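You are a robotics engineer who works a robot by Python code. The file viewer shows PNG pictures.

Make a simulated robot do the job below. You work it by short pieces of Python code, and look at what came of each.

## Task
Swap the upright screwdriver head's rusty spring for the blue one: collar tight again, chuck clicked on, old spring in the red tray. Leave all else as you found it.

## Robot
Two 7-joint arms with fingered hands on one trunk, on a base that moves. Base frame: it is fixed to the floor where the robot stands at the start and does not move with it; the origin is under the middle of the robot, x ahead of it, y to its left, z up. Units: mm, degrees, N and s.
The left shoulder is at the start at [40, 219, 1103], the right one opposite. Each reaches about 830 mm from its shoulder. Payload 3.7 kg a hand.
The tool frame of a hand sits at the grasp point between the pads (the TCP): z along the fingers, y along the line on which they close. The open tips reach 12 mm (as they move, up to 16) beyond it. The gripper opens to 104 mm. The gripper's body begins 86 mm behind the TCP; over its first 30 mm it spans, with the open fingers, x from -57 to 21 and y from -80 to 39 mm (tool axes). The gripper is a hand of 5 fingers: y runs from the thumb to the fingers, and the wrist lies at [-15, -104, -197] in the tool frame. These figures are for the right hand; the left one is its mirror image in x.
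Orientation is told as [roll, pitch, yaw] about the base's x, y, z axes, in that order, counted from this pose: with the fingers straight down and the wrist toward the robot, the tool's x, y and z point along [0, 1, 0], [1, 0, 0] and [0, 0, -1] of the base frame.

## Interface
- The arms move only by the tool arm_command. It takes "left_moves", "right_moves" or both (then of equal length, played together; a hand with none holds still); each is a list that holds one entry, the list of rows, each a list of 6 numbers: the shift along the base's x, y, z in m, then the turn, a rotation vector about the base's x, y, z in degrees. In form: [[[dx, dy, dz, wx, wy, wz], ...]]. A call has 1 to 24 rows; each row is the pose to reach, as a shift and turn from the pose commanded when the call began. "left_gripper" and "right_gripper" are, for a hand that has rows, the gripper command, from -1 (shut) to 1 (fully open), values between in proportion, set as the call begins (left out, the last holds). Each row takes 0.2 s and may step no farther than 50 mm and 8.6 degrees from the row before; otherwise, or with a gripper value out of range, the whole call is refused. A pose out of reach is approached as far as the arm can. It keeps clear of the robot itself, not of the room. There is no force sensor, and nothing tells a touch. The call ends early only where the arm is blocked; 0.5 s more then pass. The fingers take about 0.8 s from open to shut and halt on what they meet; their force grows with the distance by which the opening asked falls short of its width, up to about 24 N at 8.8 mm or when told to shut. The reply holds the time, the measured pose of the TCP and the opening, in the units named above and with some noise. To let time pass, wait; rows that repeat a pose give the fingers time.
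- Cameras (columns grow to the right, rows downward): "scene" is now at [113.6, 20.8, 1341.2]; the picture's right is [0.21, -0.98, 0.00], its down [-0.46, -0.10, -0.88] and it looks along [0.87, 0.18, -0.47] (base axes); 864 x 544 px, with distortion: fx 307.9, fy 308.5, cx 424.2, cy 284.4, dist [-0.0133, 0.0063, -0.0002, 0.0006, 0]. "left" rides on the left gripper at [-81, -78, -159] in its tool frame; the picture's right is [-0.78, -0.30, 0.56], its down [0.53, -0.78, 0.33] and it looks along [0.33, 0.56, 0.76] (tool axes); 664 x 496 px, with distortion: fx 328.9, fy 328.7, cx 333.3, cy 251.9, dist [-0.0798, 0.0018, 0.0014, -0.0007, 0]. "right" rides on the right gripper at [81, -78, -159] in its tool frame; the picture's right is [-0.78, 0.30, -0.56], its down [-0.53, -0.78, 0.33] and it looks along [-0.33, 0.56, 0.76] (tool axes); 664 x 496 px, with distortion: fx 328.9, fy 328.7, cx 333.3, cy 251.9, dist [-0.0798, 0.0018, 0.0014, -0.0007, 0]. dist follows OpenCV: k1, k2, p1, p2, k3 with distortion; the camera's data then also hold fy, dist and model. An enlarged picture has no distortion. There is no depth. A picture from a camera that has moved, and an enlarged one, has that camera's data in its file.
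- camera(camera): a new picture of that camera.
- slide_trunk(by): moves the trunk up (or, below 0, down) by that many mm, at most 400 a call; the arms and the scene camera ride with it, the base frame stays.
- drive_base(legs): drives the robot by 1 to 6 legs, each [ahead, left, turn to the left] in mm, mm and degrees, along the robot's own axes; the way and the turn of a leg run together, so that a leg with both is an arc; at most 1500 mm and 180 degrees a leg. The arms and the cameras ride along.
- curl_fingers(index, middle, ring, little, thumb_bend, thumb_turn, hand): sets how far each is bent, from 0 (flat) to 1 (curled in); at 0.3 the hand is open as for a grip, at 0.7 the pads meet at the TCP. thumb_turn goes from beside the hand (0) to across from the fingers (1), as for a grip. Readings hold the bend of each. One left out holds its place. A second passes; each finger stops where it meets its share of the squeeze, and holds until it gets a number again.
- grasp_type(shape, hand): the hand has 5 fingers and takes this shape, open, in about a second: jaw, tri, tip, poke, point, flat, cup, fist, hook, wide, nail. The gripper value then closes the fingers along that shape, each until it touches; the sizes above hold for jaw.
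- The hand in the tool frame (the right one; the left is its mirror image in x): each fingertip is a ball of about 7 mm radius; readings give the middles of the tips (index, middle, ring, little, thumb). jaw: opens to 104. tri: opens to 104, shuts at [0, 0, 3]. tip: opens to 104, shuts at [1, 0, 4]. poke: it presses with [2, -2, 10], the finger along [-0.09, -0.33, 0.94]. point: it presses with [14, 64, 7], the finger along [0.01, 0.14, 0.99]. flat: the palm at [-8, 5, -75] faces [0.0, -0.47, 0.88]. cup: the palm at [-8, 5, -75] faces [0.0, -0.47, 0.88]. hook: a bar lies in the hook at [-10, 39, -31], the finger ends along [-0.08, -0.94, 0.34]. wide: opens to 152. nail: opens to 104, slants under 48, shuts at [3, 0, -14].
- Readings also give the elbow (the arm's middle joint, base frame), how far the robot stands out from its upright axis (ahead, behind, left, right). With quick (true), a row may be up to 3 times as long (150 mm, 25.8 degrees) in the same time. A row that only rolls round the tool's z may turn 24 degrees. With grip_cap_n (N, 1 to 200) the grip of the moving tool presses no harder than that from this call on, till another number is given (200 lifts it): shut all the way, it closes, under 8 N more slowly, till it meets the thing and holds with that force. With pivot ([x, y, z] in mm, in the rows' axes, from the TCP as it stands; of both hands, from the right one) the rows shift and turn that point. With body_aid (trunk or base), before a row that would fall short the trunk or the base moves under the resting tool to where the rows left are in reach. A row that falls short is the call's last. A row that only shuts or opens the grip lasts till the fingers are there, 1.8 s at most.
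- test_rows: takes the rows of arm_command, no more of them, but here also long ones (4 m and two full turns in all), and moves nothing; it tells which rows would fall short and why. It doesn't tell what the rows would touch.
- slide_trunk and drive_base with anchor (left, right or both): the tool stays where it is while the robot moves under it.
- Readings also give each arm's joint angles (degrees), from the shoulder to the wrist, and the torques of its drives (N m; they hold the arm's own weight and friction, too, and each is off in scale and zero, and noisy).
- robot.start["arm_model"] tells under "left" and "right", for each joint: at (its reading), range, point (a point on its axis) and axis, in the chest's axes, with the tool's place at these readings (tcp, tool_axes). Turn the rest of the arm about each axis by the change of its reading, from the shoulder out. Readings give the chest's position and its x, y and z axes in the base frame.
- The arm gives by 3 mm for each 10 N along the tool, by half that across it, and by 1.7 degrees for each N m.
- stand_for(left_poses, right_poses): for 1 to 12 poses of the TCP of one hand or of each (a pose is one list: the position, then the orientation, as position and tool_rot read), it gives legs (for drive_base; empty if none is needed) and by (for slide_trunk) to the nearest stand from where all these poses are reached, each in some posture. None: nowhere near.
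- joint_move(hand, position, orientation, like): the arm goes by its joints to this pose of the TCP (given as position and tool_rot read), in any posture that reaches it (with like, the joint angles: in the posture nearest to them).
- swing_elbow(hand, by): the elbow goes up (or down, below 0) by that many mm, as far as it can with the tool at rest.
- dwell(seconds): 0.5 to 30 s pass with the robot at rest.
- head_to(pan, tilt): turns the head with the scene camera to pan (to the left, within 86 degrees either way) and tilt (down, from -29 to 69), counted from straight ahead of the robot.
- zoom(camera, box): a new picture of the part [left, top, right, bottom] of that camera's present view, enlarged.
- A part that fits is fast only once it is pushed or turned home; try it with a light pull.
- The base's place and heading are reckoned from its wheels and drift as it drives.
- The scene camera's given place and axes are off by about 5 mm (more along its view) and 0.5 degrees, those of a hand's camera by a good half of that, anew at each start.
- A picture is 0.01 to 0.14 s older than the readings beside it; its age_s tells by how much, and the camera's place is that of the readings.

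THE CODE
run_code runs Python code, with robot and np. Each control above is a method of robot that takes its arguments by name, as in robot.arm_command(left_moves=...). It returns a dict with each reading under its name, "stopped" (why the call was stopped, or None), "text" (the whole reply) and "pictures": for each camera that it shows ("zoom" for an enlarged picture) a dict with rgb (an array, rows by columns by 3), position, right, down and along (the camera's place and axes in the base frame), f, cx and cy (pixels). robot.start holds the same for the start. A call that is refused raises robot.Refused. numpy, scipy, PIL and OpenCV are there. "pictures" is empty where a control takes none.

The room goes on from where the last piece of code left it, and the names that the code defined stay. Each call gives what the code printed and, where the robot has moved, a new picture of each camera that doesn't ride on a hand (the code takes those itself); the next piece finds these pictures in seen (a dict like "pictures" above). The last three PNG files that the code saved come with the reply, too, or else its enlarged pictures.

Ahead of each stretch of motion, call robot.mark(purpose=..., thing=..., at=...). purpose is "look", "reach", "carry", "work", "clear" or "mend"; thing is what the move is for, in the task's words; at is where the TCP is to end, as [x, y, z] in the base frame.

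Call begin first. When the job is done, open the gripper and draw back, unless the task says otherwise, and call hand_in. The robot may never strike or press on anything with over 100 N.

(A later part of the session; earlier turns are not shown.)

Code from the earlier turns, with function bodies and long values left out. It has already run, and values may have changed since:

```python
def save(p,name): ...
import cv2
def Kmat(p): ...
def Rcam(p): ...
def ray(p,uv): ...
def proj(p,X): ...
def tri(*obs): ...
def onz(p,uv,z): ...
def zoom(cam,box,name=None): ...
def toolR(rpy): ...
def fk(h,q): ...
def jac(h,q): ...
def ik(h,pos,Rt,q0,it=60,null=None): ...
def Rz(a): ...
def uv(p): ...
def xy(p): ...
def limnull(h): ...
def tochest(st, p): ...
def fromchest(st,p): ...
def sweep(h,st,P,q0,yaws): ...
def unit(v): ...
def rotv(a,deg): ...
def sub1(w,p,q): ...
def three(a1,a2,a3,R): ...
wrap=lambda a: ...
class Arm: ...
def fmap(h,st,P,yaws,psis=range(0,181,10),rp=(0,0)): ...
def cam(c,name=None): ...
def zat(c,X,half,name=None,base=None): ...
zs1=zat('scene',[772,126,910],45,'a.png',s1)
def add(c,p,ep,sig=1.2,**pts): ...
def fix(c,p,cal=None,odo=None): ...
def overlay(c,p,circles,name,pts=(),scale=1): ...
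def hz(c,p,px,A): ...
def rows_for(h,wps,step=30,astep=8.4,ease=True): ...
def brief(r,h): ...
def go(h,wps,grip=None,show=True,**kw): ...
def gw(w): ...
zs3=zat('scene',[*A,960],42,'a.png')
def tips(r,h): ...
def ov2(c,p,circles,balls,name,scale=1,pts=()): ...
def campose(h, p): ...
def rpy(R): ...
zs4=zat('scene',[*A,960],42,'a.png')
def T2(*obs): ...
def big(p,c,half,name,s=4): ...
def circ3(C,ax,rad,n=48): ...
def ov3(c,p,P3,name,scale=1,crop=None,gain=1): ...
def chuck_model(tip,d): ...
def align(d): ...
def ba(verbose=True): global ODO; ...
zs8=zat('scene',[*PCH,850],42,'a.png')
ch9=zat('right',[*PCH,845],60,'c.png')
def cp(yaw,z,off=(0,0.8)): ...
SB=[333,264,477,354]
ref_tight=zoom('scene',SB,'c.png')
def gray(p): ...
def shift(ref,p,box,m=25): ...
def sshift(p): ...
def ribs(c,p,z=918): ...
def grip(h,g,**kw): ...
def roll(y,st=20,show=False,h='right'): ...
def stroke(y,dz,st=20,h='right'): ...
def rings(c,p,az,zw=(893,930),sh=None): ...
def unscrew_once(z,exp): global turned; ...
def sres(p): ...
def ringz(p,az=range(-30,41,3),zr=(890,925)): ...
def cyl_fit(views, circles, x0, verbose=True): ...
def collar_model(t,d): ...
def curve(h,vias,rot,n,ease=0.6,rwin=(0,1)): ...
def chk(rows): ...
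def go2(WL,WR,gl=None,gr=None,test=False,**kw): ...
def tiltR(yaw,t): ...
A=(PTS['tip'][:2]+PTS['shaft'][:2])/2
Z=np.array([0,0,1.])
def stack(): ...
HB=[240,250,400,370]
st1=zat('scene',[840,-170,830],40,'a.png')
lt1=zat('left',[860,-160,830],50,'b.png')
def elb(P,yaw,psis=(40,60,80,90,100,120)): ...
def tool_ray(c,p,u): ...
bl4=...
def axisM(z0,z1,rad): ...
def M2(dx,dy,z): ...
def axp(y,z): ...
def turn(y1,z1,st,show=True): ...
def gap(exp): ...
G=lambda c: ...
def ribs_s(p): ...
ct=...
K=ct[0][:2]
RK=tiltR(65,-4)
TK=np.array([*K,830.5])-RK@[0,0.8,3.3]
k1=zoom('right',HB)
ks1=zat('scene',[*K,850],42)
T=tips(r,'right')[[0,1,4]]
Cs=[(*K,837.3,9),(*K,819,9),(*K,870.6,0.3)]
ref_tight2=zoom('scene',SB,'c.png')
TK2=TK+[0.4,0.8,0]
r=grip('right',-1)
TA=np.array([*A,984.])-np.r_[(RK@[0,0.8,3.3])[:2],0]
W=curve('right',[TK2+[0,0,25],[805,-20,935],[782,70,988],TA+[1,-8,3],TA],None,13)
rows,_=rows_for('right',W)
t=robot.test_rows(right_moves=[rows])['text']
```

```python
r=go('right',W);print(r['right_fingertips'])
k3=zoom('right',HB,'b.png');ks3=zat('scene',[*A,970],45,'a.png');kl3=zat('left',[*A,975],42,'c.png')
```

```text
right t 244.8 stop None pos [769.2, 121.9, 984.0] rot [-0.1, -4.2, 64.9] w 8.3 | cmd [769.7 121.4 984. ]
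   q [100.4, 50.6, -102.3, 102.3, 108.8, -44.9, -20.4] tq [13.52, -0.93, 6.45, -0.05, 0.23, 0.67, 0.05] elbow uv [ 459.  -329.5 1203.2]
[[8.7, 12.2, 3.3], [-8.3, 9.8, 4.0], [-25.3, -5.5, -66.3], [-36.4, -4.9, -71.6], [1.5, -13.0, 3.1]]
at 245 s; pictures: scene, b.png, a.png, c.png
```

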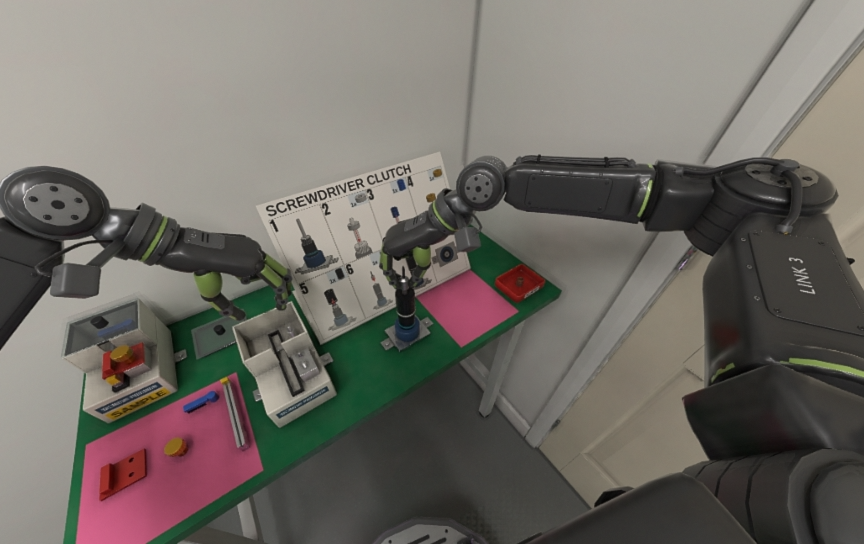

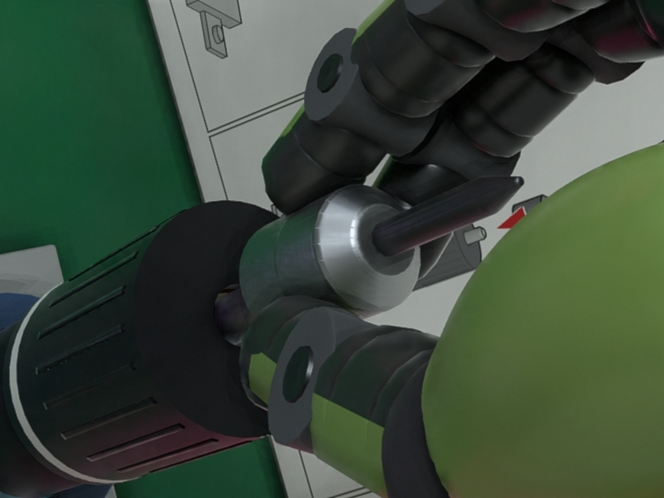

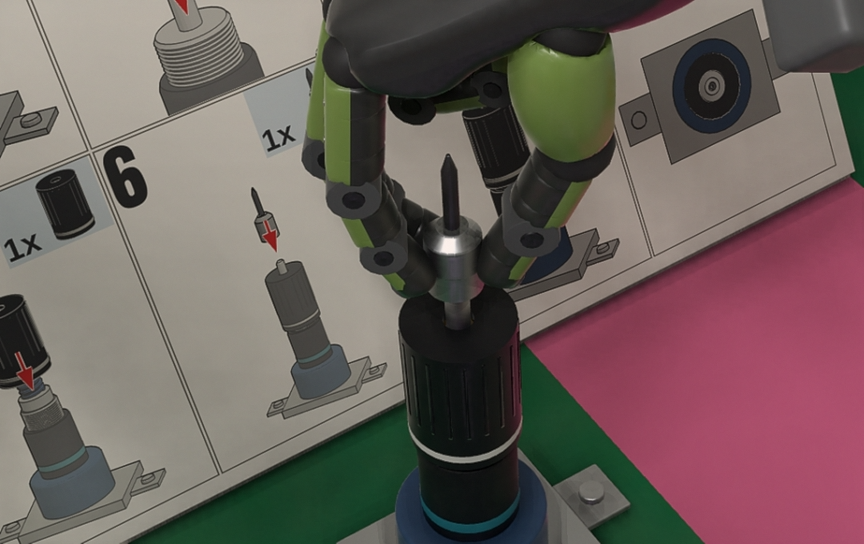

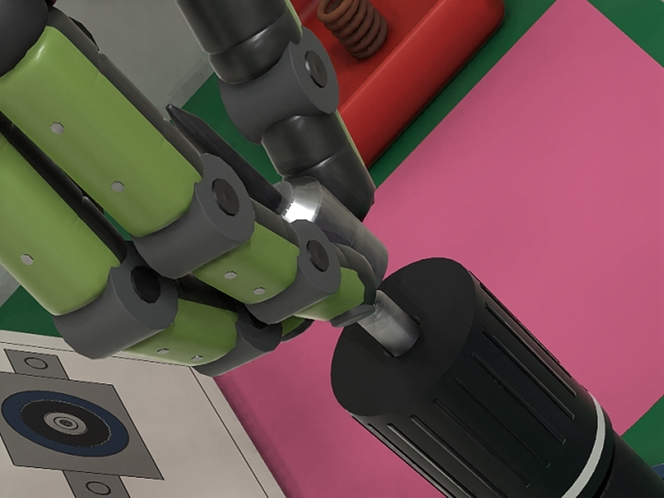

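```python
print(T2(('right',k3,(523,181)),('scene',ks3,(448,153)),('left',kl3,(168,105))))
def M3(tip,d): return [[tip],circ3(tip-d*28.3,d,5,24),circ3(tip-d*33,d,9),circ3(tip-d*52,d,9),circ3([*A,950],Z,18.8),circ3([*A,950],Z,4,20),circ3([*A,961],Z,4,20)]
M=M3(np.array([*A,1020.]),Z)
ov3('scene',ks3,M,'a.png',4.2,(385,140,535,375),1.5);ov3('right',k3,M,'b.png',2.6,(120,160,540,450),1.6);ov3('left',kl3,M,'c.png',2.8,(150,90,490,430),1.5)
```

```text
(array([ 767. ,  122.9, 1022.9]), [0.3, 0.3, 0.2])
at 245 s; pictures: a.png, b.png, c.png
```

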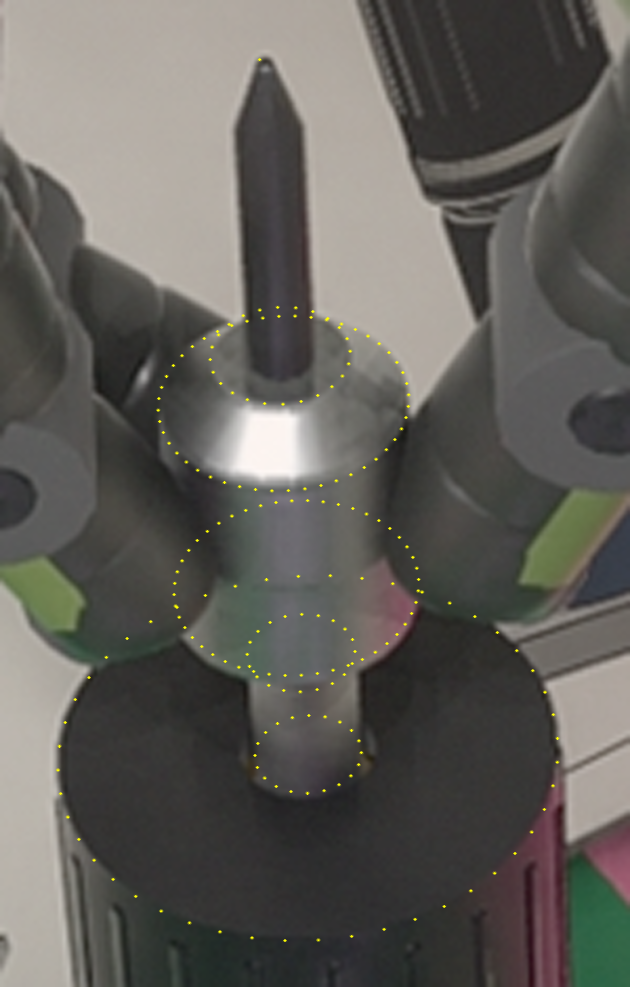

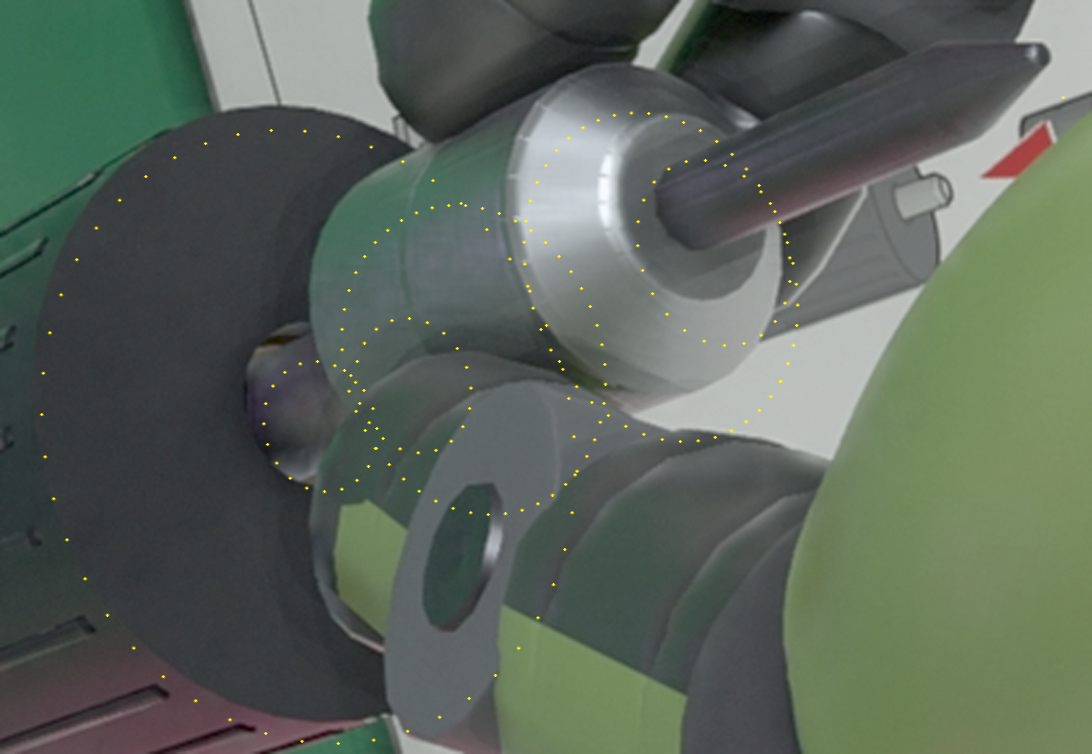

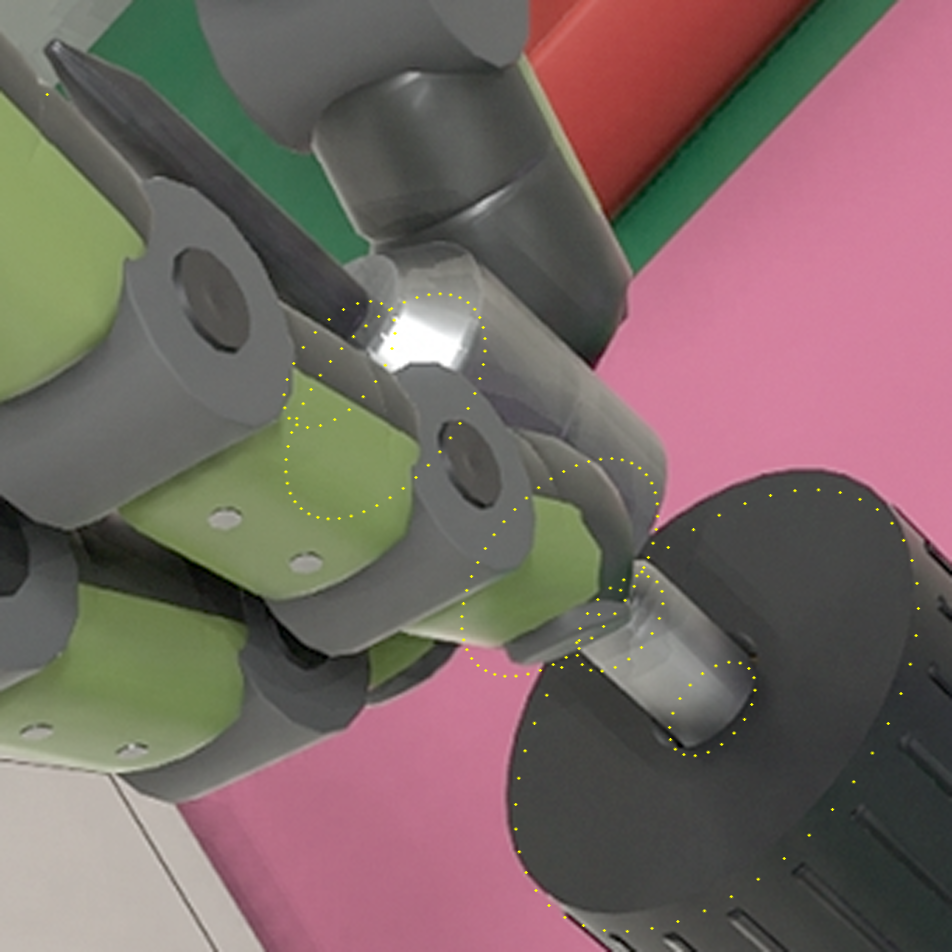

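```python
TA2=TA+[2.1,-0.6,0]
r=go('right',[(TA2+[0,0,-5.5],None,3)])
k4=zoom('right',HB);ks4=zat('scene',[*A,970],45);kl4=zat('left',[*A,975],42)
M=M3(np.array([*A,1016.3]),Z)
ov3('scene',ks4,M,'a.png',4.2,(385,140,535,375),1.5);ov3('right',k4,M,'b.png',2.6,(120,160,540,450),1.6);ov3('left',kl4,M,'c.png',2.8,(150,90,490,430),1.5)
```

```text
right t 245.5 stop None pos [772.5, 121.3, 977.9] rot [-0.1, -4.2, 64.8] w 8.3 | cmd [771.8 120.8 978.5]
   q [99.5, 50.4, -102.2, 101.6, 108.7, -44.5, -21.2] tq [13.92, -1.73, 6.21, -0.11, 0.08, 0.75, 0.05] elbow uv [ 461.4 -328.4 1200.1]
at 246 s; pictures: scene, a.png, b.png, c.png
```

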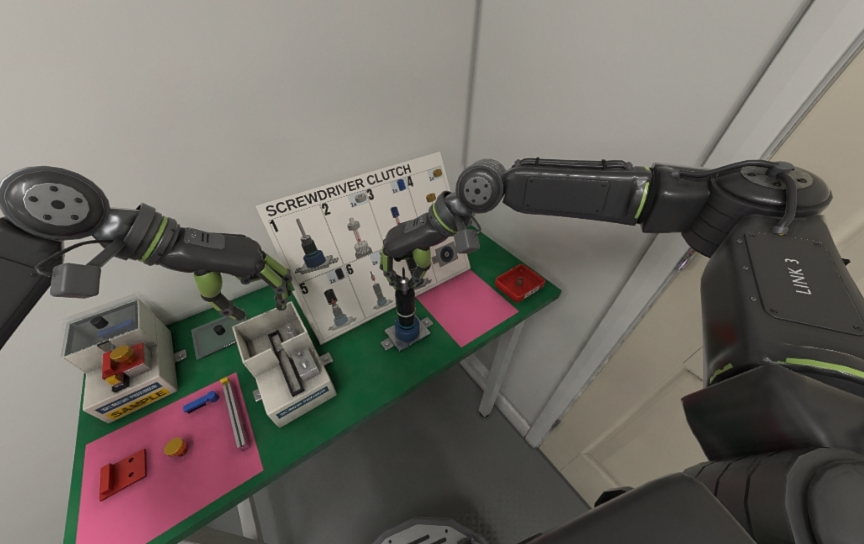

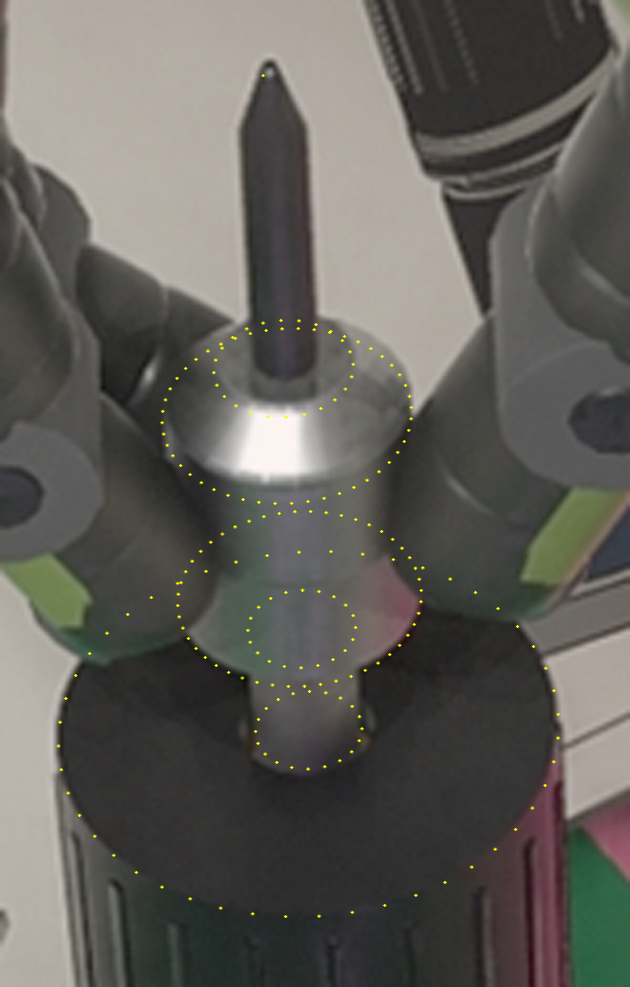

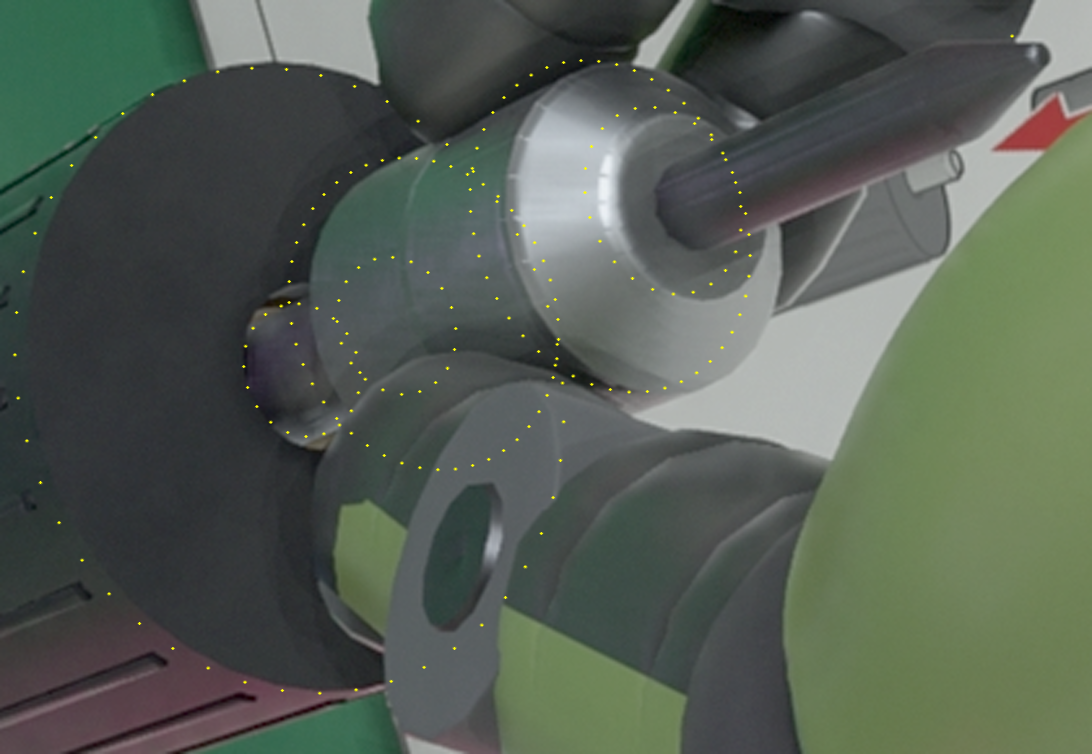

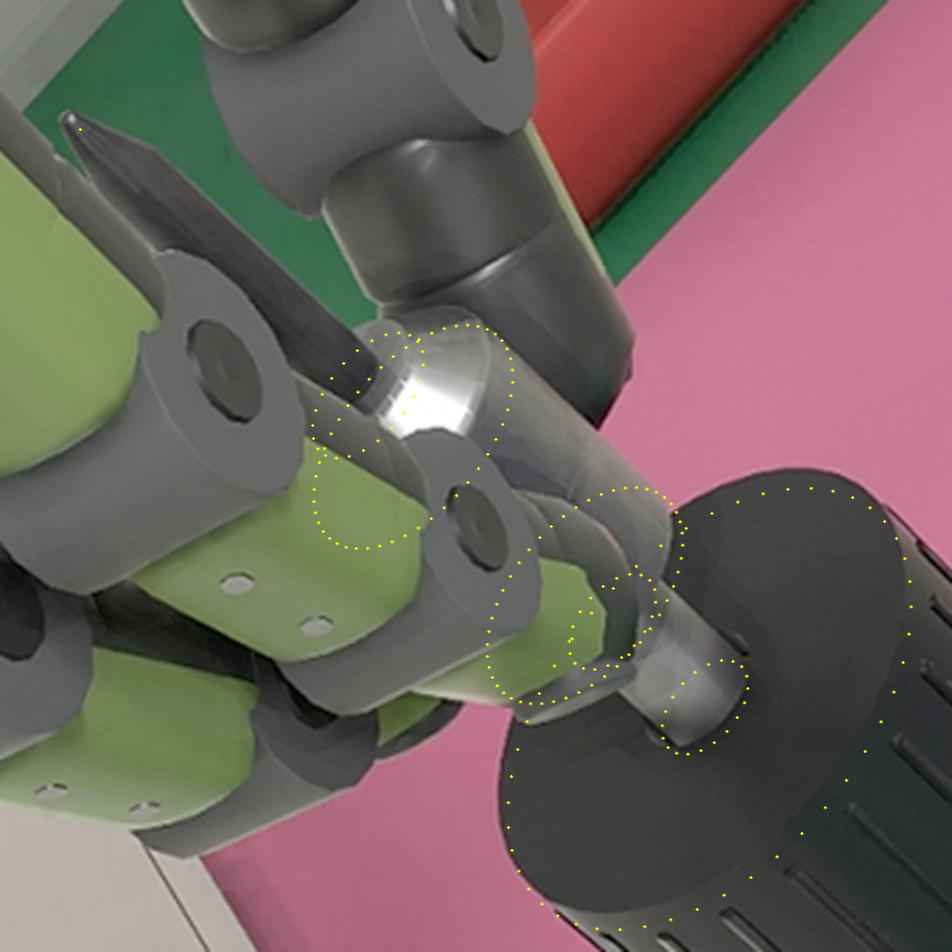

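```python
TA3=TA2+[-0.6,0.3,0]
robot.mark(purpose='work',thing='chuck',at=[float(TA3[0]),float(TA3[1]),965.])
r=go('right',[(TA3+[0,0,-12.5],None,1.8)]);print(r['right_fingertips'])
k5=zoom('right',HB,'b.png');ks5=zat('scene',[*A,970],45,'a.png');kl5=zat('left',[*A,975],42,'c.png')
```

```text
right t 246.7 stop None pos [771.2, 121.0, 971.1] rot [-0.1, -4.3, 64.9] w 8.3 | cmd [771.2 121.1 971.5]
   q [98.7, 50.6, -102.4, 101.8, 108.2, -43.8, -21.4] tq [13.09, -0.18, 5.66, -0.46, 0.08, 0.32, 0.01] elbow uv [ 461.3 -331.7 1198.1]
[[8.7, 12.2, 3.3], [-8.3, 9.8, 4.0], [-25.3, -5.5, -66.3], [-36.4, -4.9, -71.6], [1.5, -13.0, 3.1]]
at 247 s; pictures: scene, b.png, a.png, c.png
```

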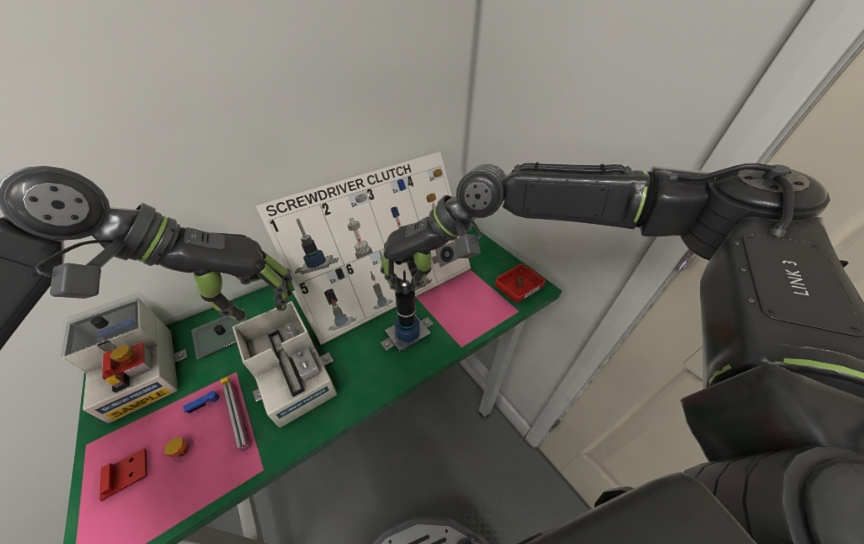

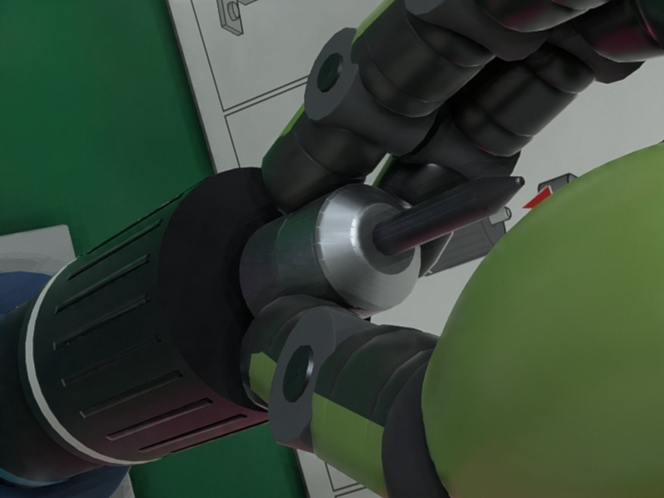

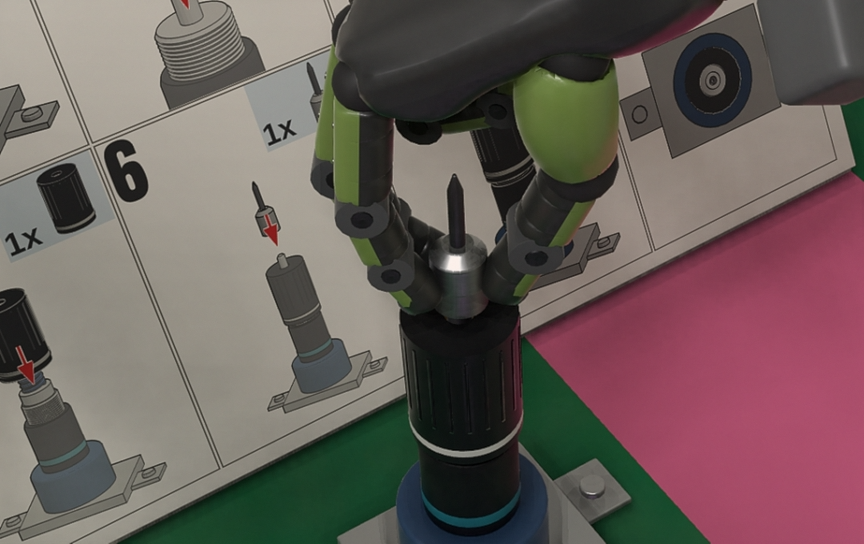

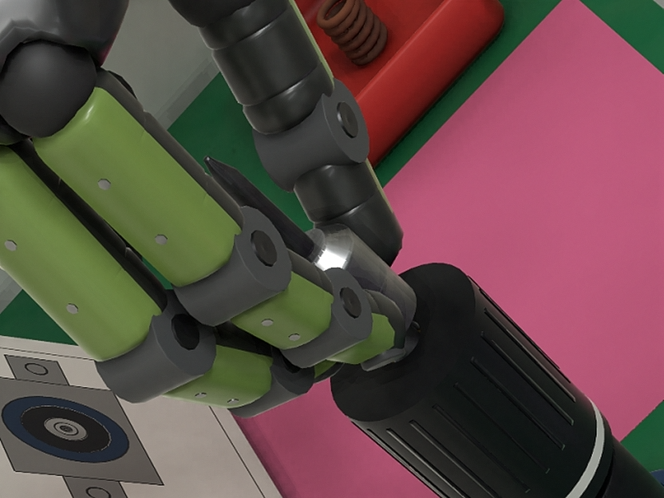

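```python
def tipz(p):
    # tip and white ring, both found by templates from the first close picture; height against the ring
    o=[]
    for ref_px,box in(((451,62),(440,55,464,100)),((468,331),(425,318,510,345))):
        sc_=p['f']/zs1['f'];a=gray(zs1)[box[1]:box[3],box[0]:box[2]]
        b=cv2.resize(gray(p),None,fx=1/sc_,fy=1/sc_,interpolation=cv2.INTER_CUBIC)
        f=fix('scene',p);X=[*A,1005] if not o else [*(A+18.9*unit(f['position'][:2]-A)),902.8]
        c=proj(f,X)/sc_;x0=int(c[0]-(ref_px[0]-box[0])-12);y0=int(c[1]-(ref_px[1]-box[1])-25)
        R=cv2.matchTemplate(b[y0:y0+a.shape[0]+45,x0:x0+a.shape[1]+24],a,cv2.TM_CCOEFF_NORMED);_,v,_,(x,y)=cv2.minMaxLoc(R)
        dy=0.5*(R[y-1,x]-R[y+1,x])/(R[y-1,x]-2*R[y,x]+R[y+1,x])
        u=(np.array([x0+x+ref_px[0]-box[0],y0+y+dy+ref_px[1]-box[1]])+.5)*sc_-.5
        o.append((hz('scene',p,u,np.array(X[:2]))[0],v))
    return round(o[0][0]-o[1][0],2),round(o[0][1],2),round(o[1][1],2)
print('first',tipz(zs1),tipz(zs3),tipz(zs4),'now',tipz(ks5))
r=go('right',[([TA3[0],TA3[1],962],None,1.9)]);print(r['right_fingertips'])
k6=zoom('right',HB,'b.png');ks6=zat('scene',[*A,970],45,'a.png');kl6=zat('left',[*A,975],42,'c.png');print(tipz(ks6))
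```

```text
first (np.float64(101.91), 1.0, 1.0) (np.float64(101.95), 0.98, 1.0) (np.float64(102.21), 0.98, 0.99) now (np.float64(106.43), 0.98, 0.96)
right t 248.2 stop None pos [771.5, 120.2, 965.9] rot [-0.2, -4.5, 64.8] w 7.1 | cmd [771.2 121.1 962. ]
   q [97.8, 50.6, -102.4, 101.5, 107.7, -43.1, -21.8] tq [10.65, -1.76, 3.89, -0.42, -0.2, 0.25, -0.06] elbow uv [ 461.4 -330.4 1193.2]
[[10.7, 10.6, 3.9], [-10.1, 8.9, 4.0], [-25.3, -4.1, -65.5], [-36.4, -4.9, -71.6], [-0.9, -11.4, 2.3]]
(np.float64(101.98), 0.99, 0.98)
at 248 s; pictures: scene, b.png, a.png, c.png
```

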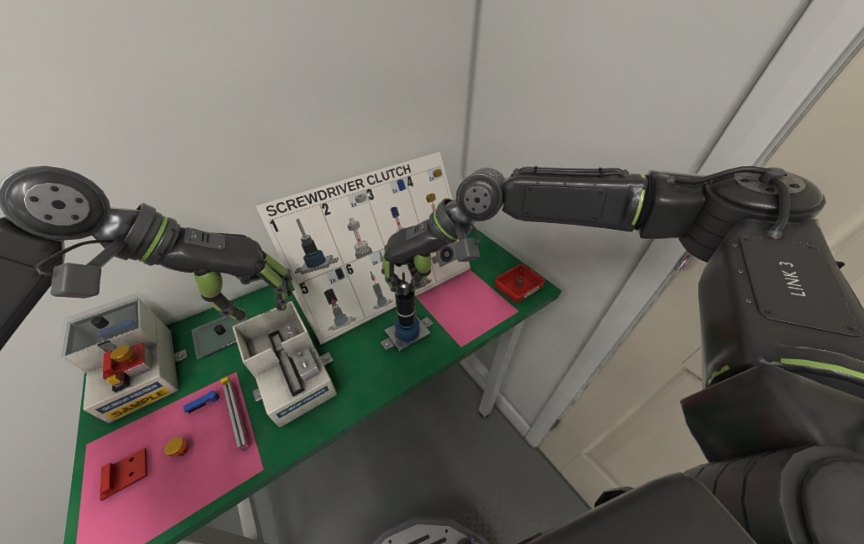

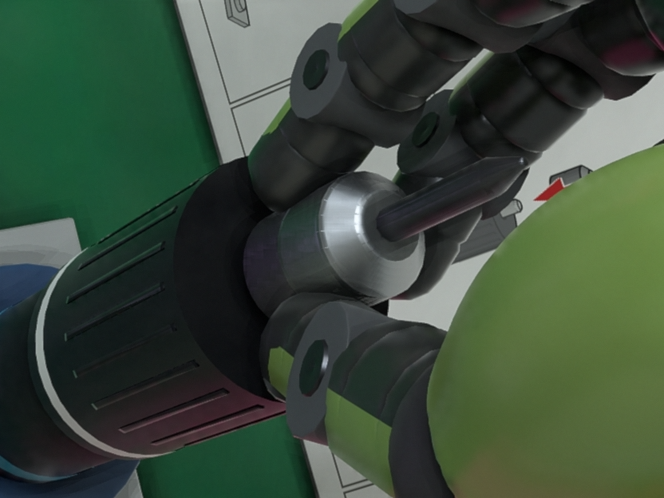

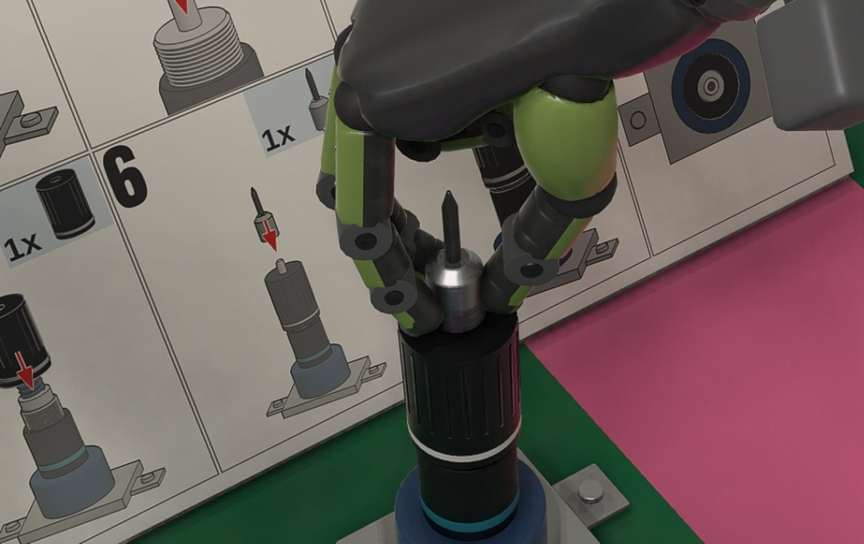

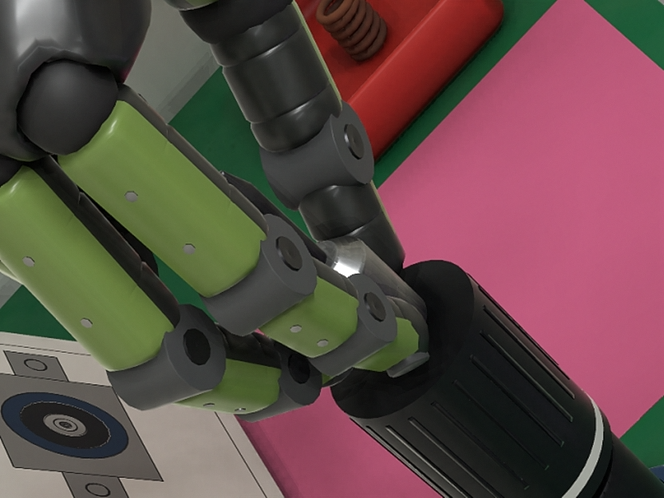

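```python
r=go('right',[([TA3[0],TA3[1],968.8],None,2.3)]);print(r['right_fingertips'])
k7=zoom('right',HB,'b.png');ks7=zat('scene',[*A,970],45,'a.png');print(tipz(ks7),campose('right',cam('right'))[0])
```

```text
right t 249.2 stop None pos [772.9, 119.5, 966.4] rot [0.0, -4.0, 64.8] w 6.4 | cmd [771.2 121.1 968.8]
   q [98.1, 50.7, -102.3, 101.9, 107.5, -43.6, -21.2] tq [15.81, -0.86, 7.65, 0.99, 0.63, 0.98, 0.23] elbow uv [ 459.6 -333.3 1193.3]
[[12.0, 11.6, 4.8], [-9.6, 7.7, 4.6], [-25.3, -4.1, -65.5], [-36.4, -4.9, -71.6], [-0.4, -10.7, 1.9]]
(np.float64(102.01), 0.99, 0.97) [771.6 118.3 966.8]
at 249 s; pictures: scene, b.png, a.png
```

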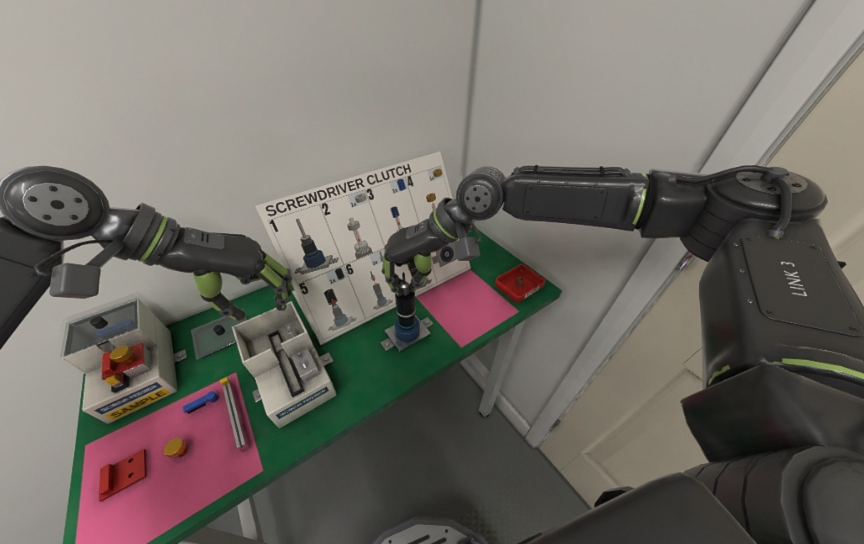

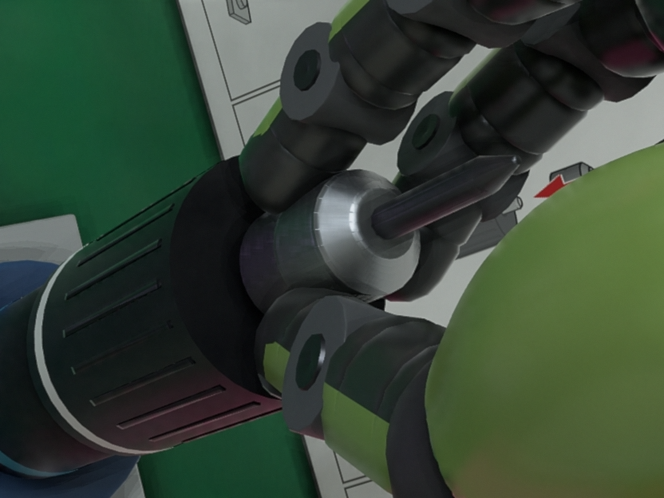

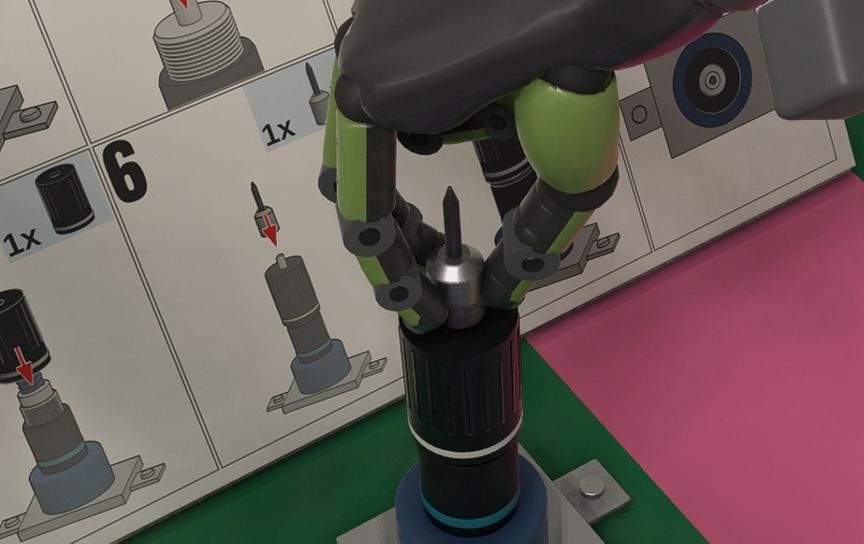

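```python
robot.mark(purpose='clear',thing='chuck',at=[690,30,1100])
r=grip('right',gw(50));print(r['right_gripper_width'])
WR=curve('right',[[771,121,1000],[768,117,1035],[735,75,1080],[690,30,1100]],[0,0,45],11,rwin=(.35,1))
WL=curve('left',[[725,390,1075],[680,440,1110]],[0,0,-60],11)
go2(WL,WR,test=True)
r=go2(WL,WR,gl=1,gr=1)
f1=zat('scene',[*A,915],45,'a.png');print(tipz(f1));f1b=zoom('scene',SB);print(ringz(f1b,zr=(897,908)),ringz(ref_tight,zr=(897,908)))
f2=zat('scene',[840,-170,830],40,'b.png');f3=zoom('scene',[50,280,360,544],'c.png')
print([(uv(onz(fix('scene',f2),u,841))[:2]) for u in[(385,276),(562,183),(718,297),(530,405)]])
```

```text
50.7
11 11 (np.float64(15.5), np.float64(2.3)) (np.float64(26.1), np.float64(2.9)) every row is in reach
left fingertips at the last pose, as now bent (base frame): [[685.0, 410.0, 1107.0], [701.0, 419.0, 1107.0], [696.0, 458.0, 1166.0], [706.0, 464.0, 1173.0], [664.0, 464.0, 1108.0]]
right fingertips at the last pose, as now bent (base frame): [[706.0, 59.0, 1096.0], [719.0, 46.0, 1096.0], [703.0, 7.0, 1156.0], [710.0, -1.0, 1163.0], [666.0, 7.0, 1097.0]]
left t 253.3 stop None pos [678.8, 438.9, 1111.2] rot [-0.4, 0.0, -60.1] w 98.1 | cmd [ 680.  440. 1110.]
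   q [75.5, 56.9, -40.9, 115.3, 100.7, -89.6, -1.4] tq [12.16, 1.35, 4.66, -0.42, 0.01, 0.71, 0.04] elbow uv [ 668.3  575.1 1133.7]
right t 253.3 stop None pos [691.9, 29.5, 1100.6] rot [0.0, 0.0, 45.1] w 96.6 | cmd [ 690.   30. 1100.]
   q [121.6, 69.2, -99.9, 118.1, 106.0, -65.2, 5.2] tq [8.79, -4.99, 5.31, -1.8, -0.07, 0.66, 0.04] elbow uv [ 349.5 -358.7 1228.6]
(np.float64(101.82), 1.0, 0.98)
902.79 902.79
[array([ 776.3, -344.1]), array([ 775.2, -436.7]), array([ 699.3, -436.3]), array([ 700.7, -340.2])]
at 255 s; pictures: scene, a.png, b.png, c.png
```

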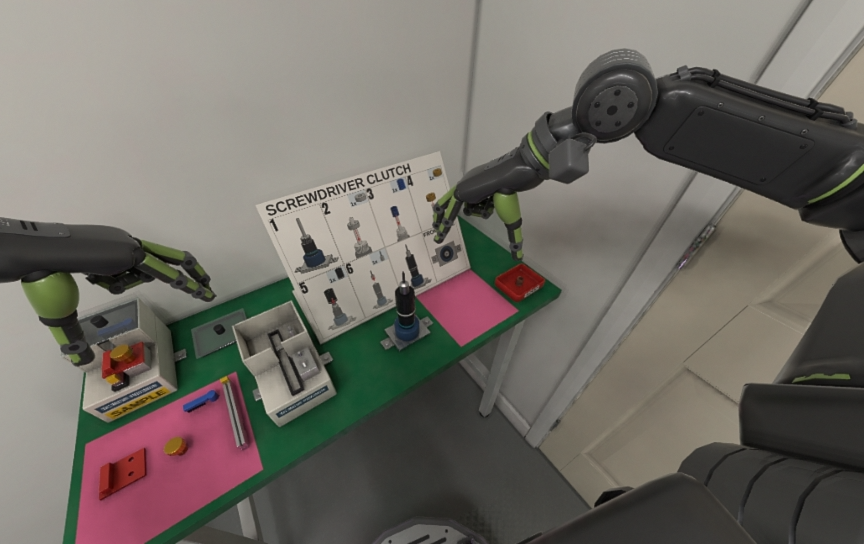

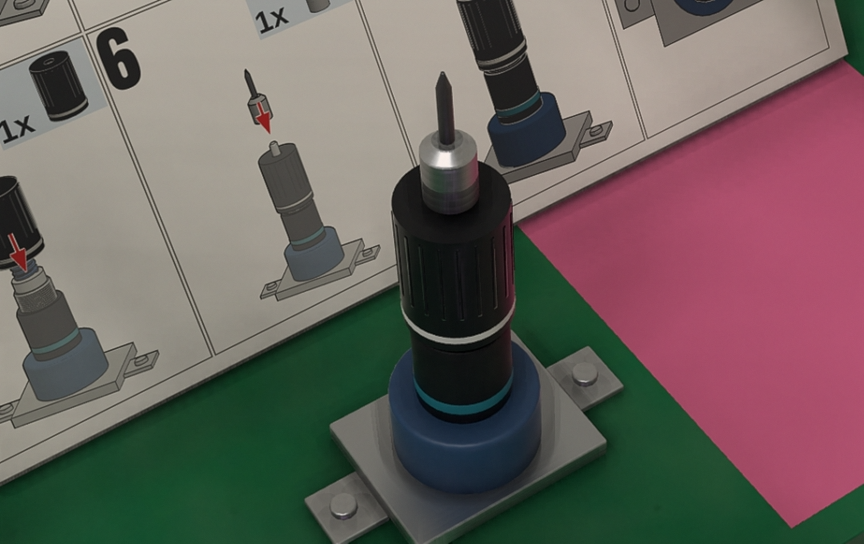

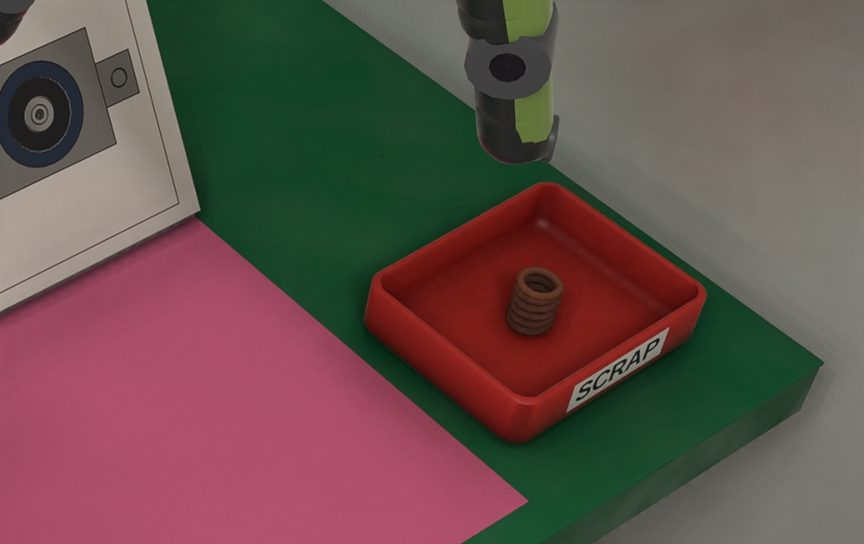

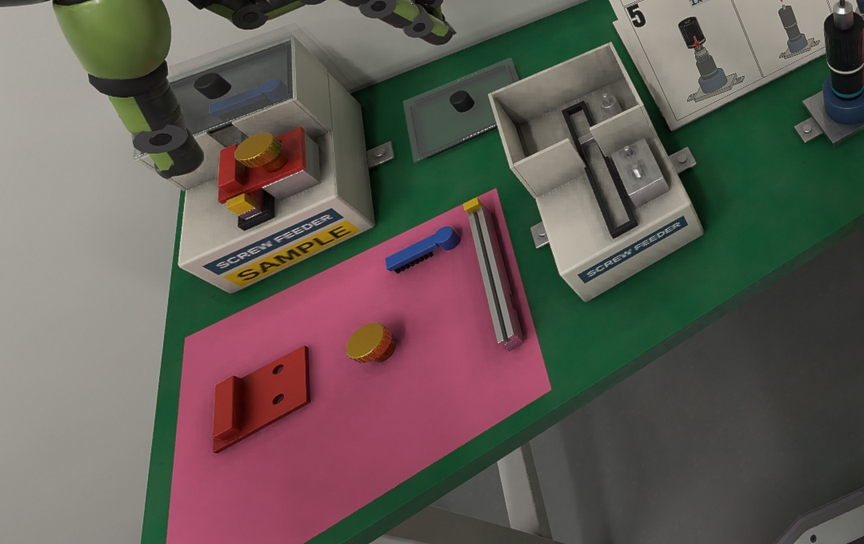

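```python
a=np.array([uv(onz(fix('scene',st1),u,841))[:2] for u in[(385,276),(562,183),(718,297),(530,405)]])
b=np.array([uv(onz(fix('scene',f2),u,841))[:2] for u in[(374,278),(546,182),(706,291),(520,403)]])
print(b-a,(b-a).mean(0))
```

```text
[[ 2.9  1.8]
 [ 5.3  1.8]
 [ 5.5 -1.7]
 [ 3.5  0. ]] [4.3 0.5]
at 255 s; pictures: none, as the robot has not moved
```

Request:
hand_in()

```text
Handed in.
```

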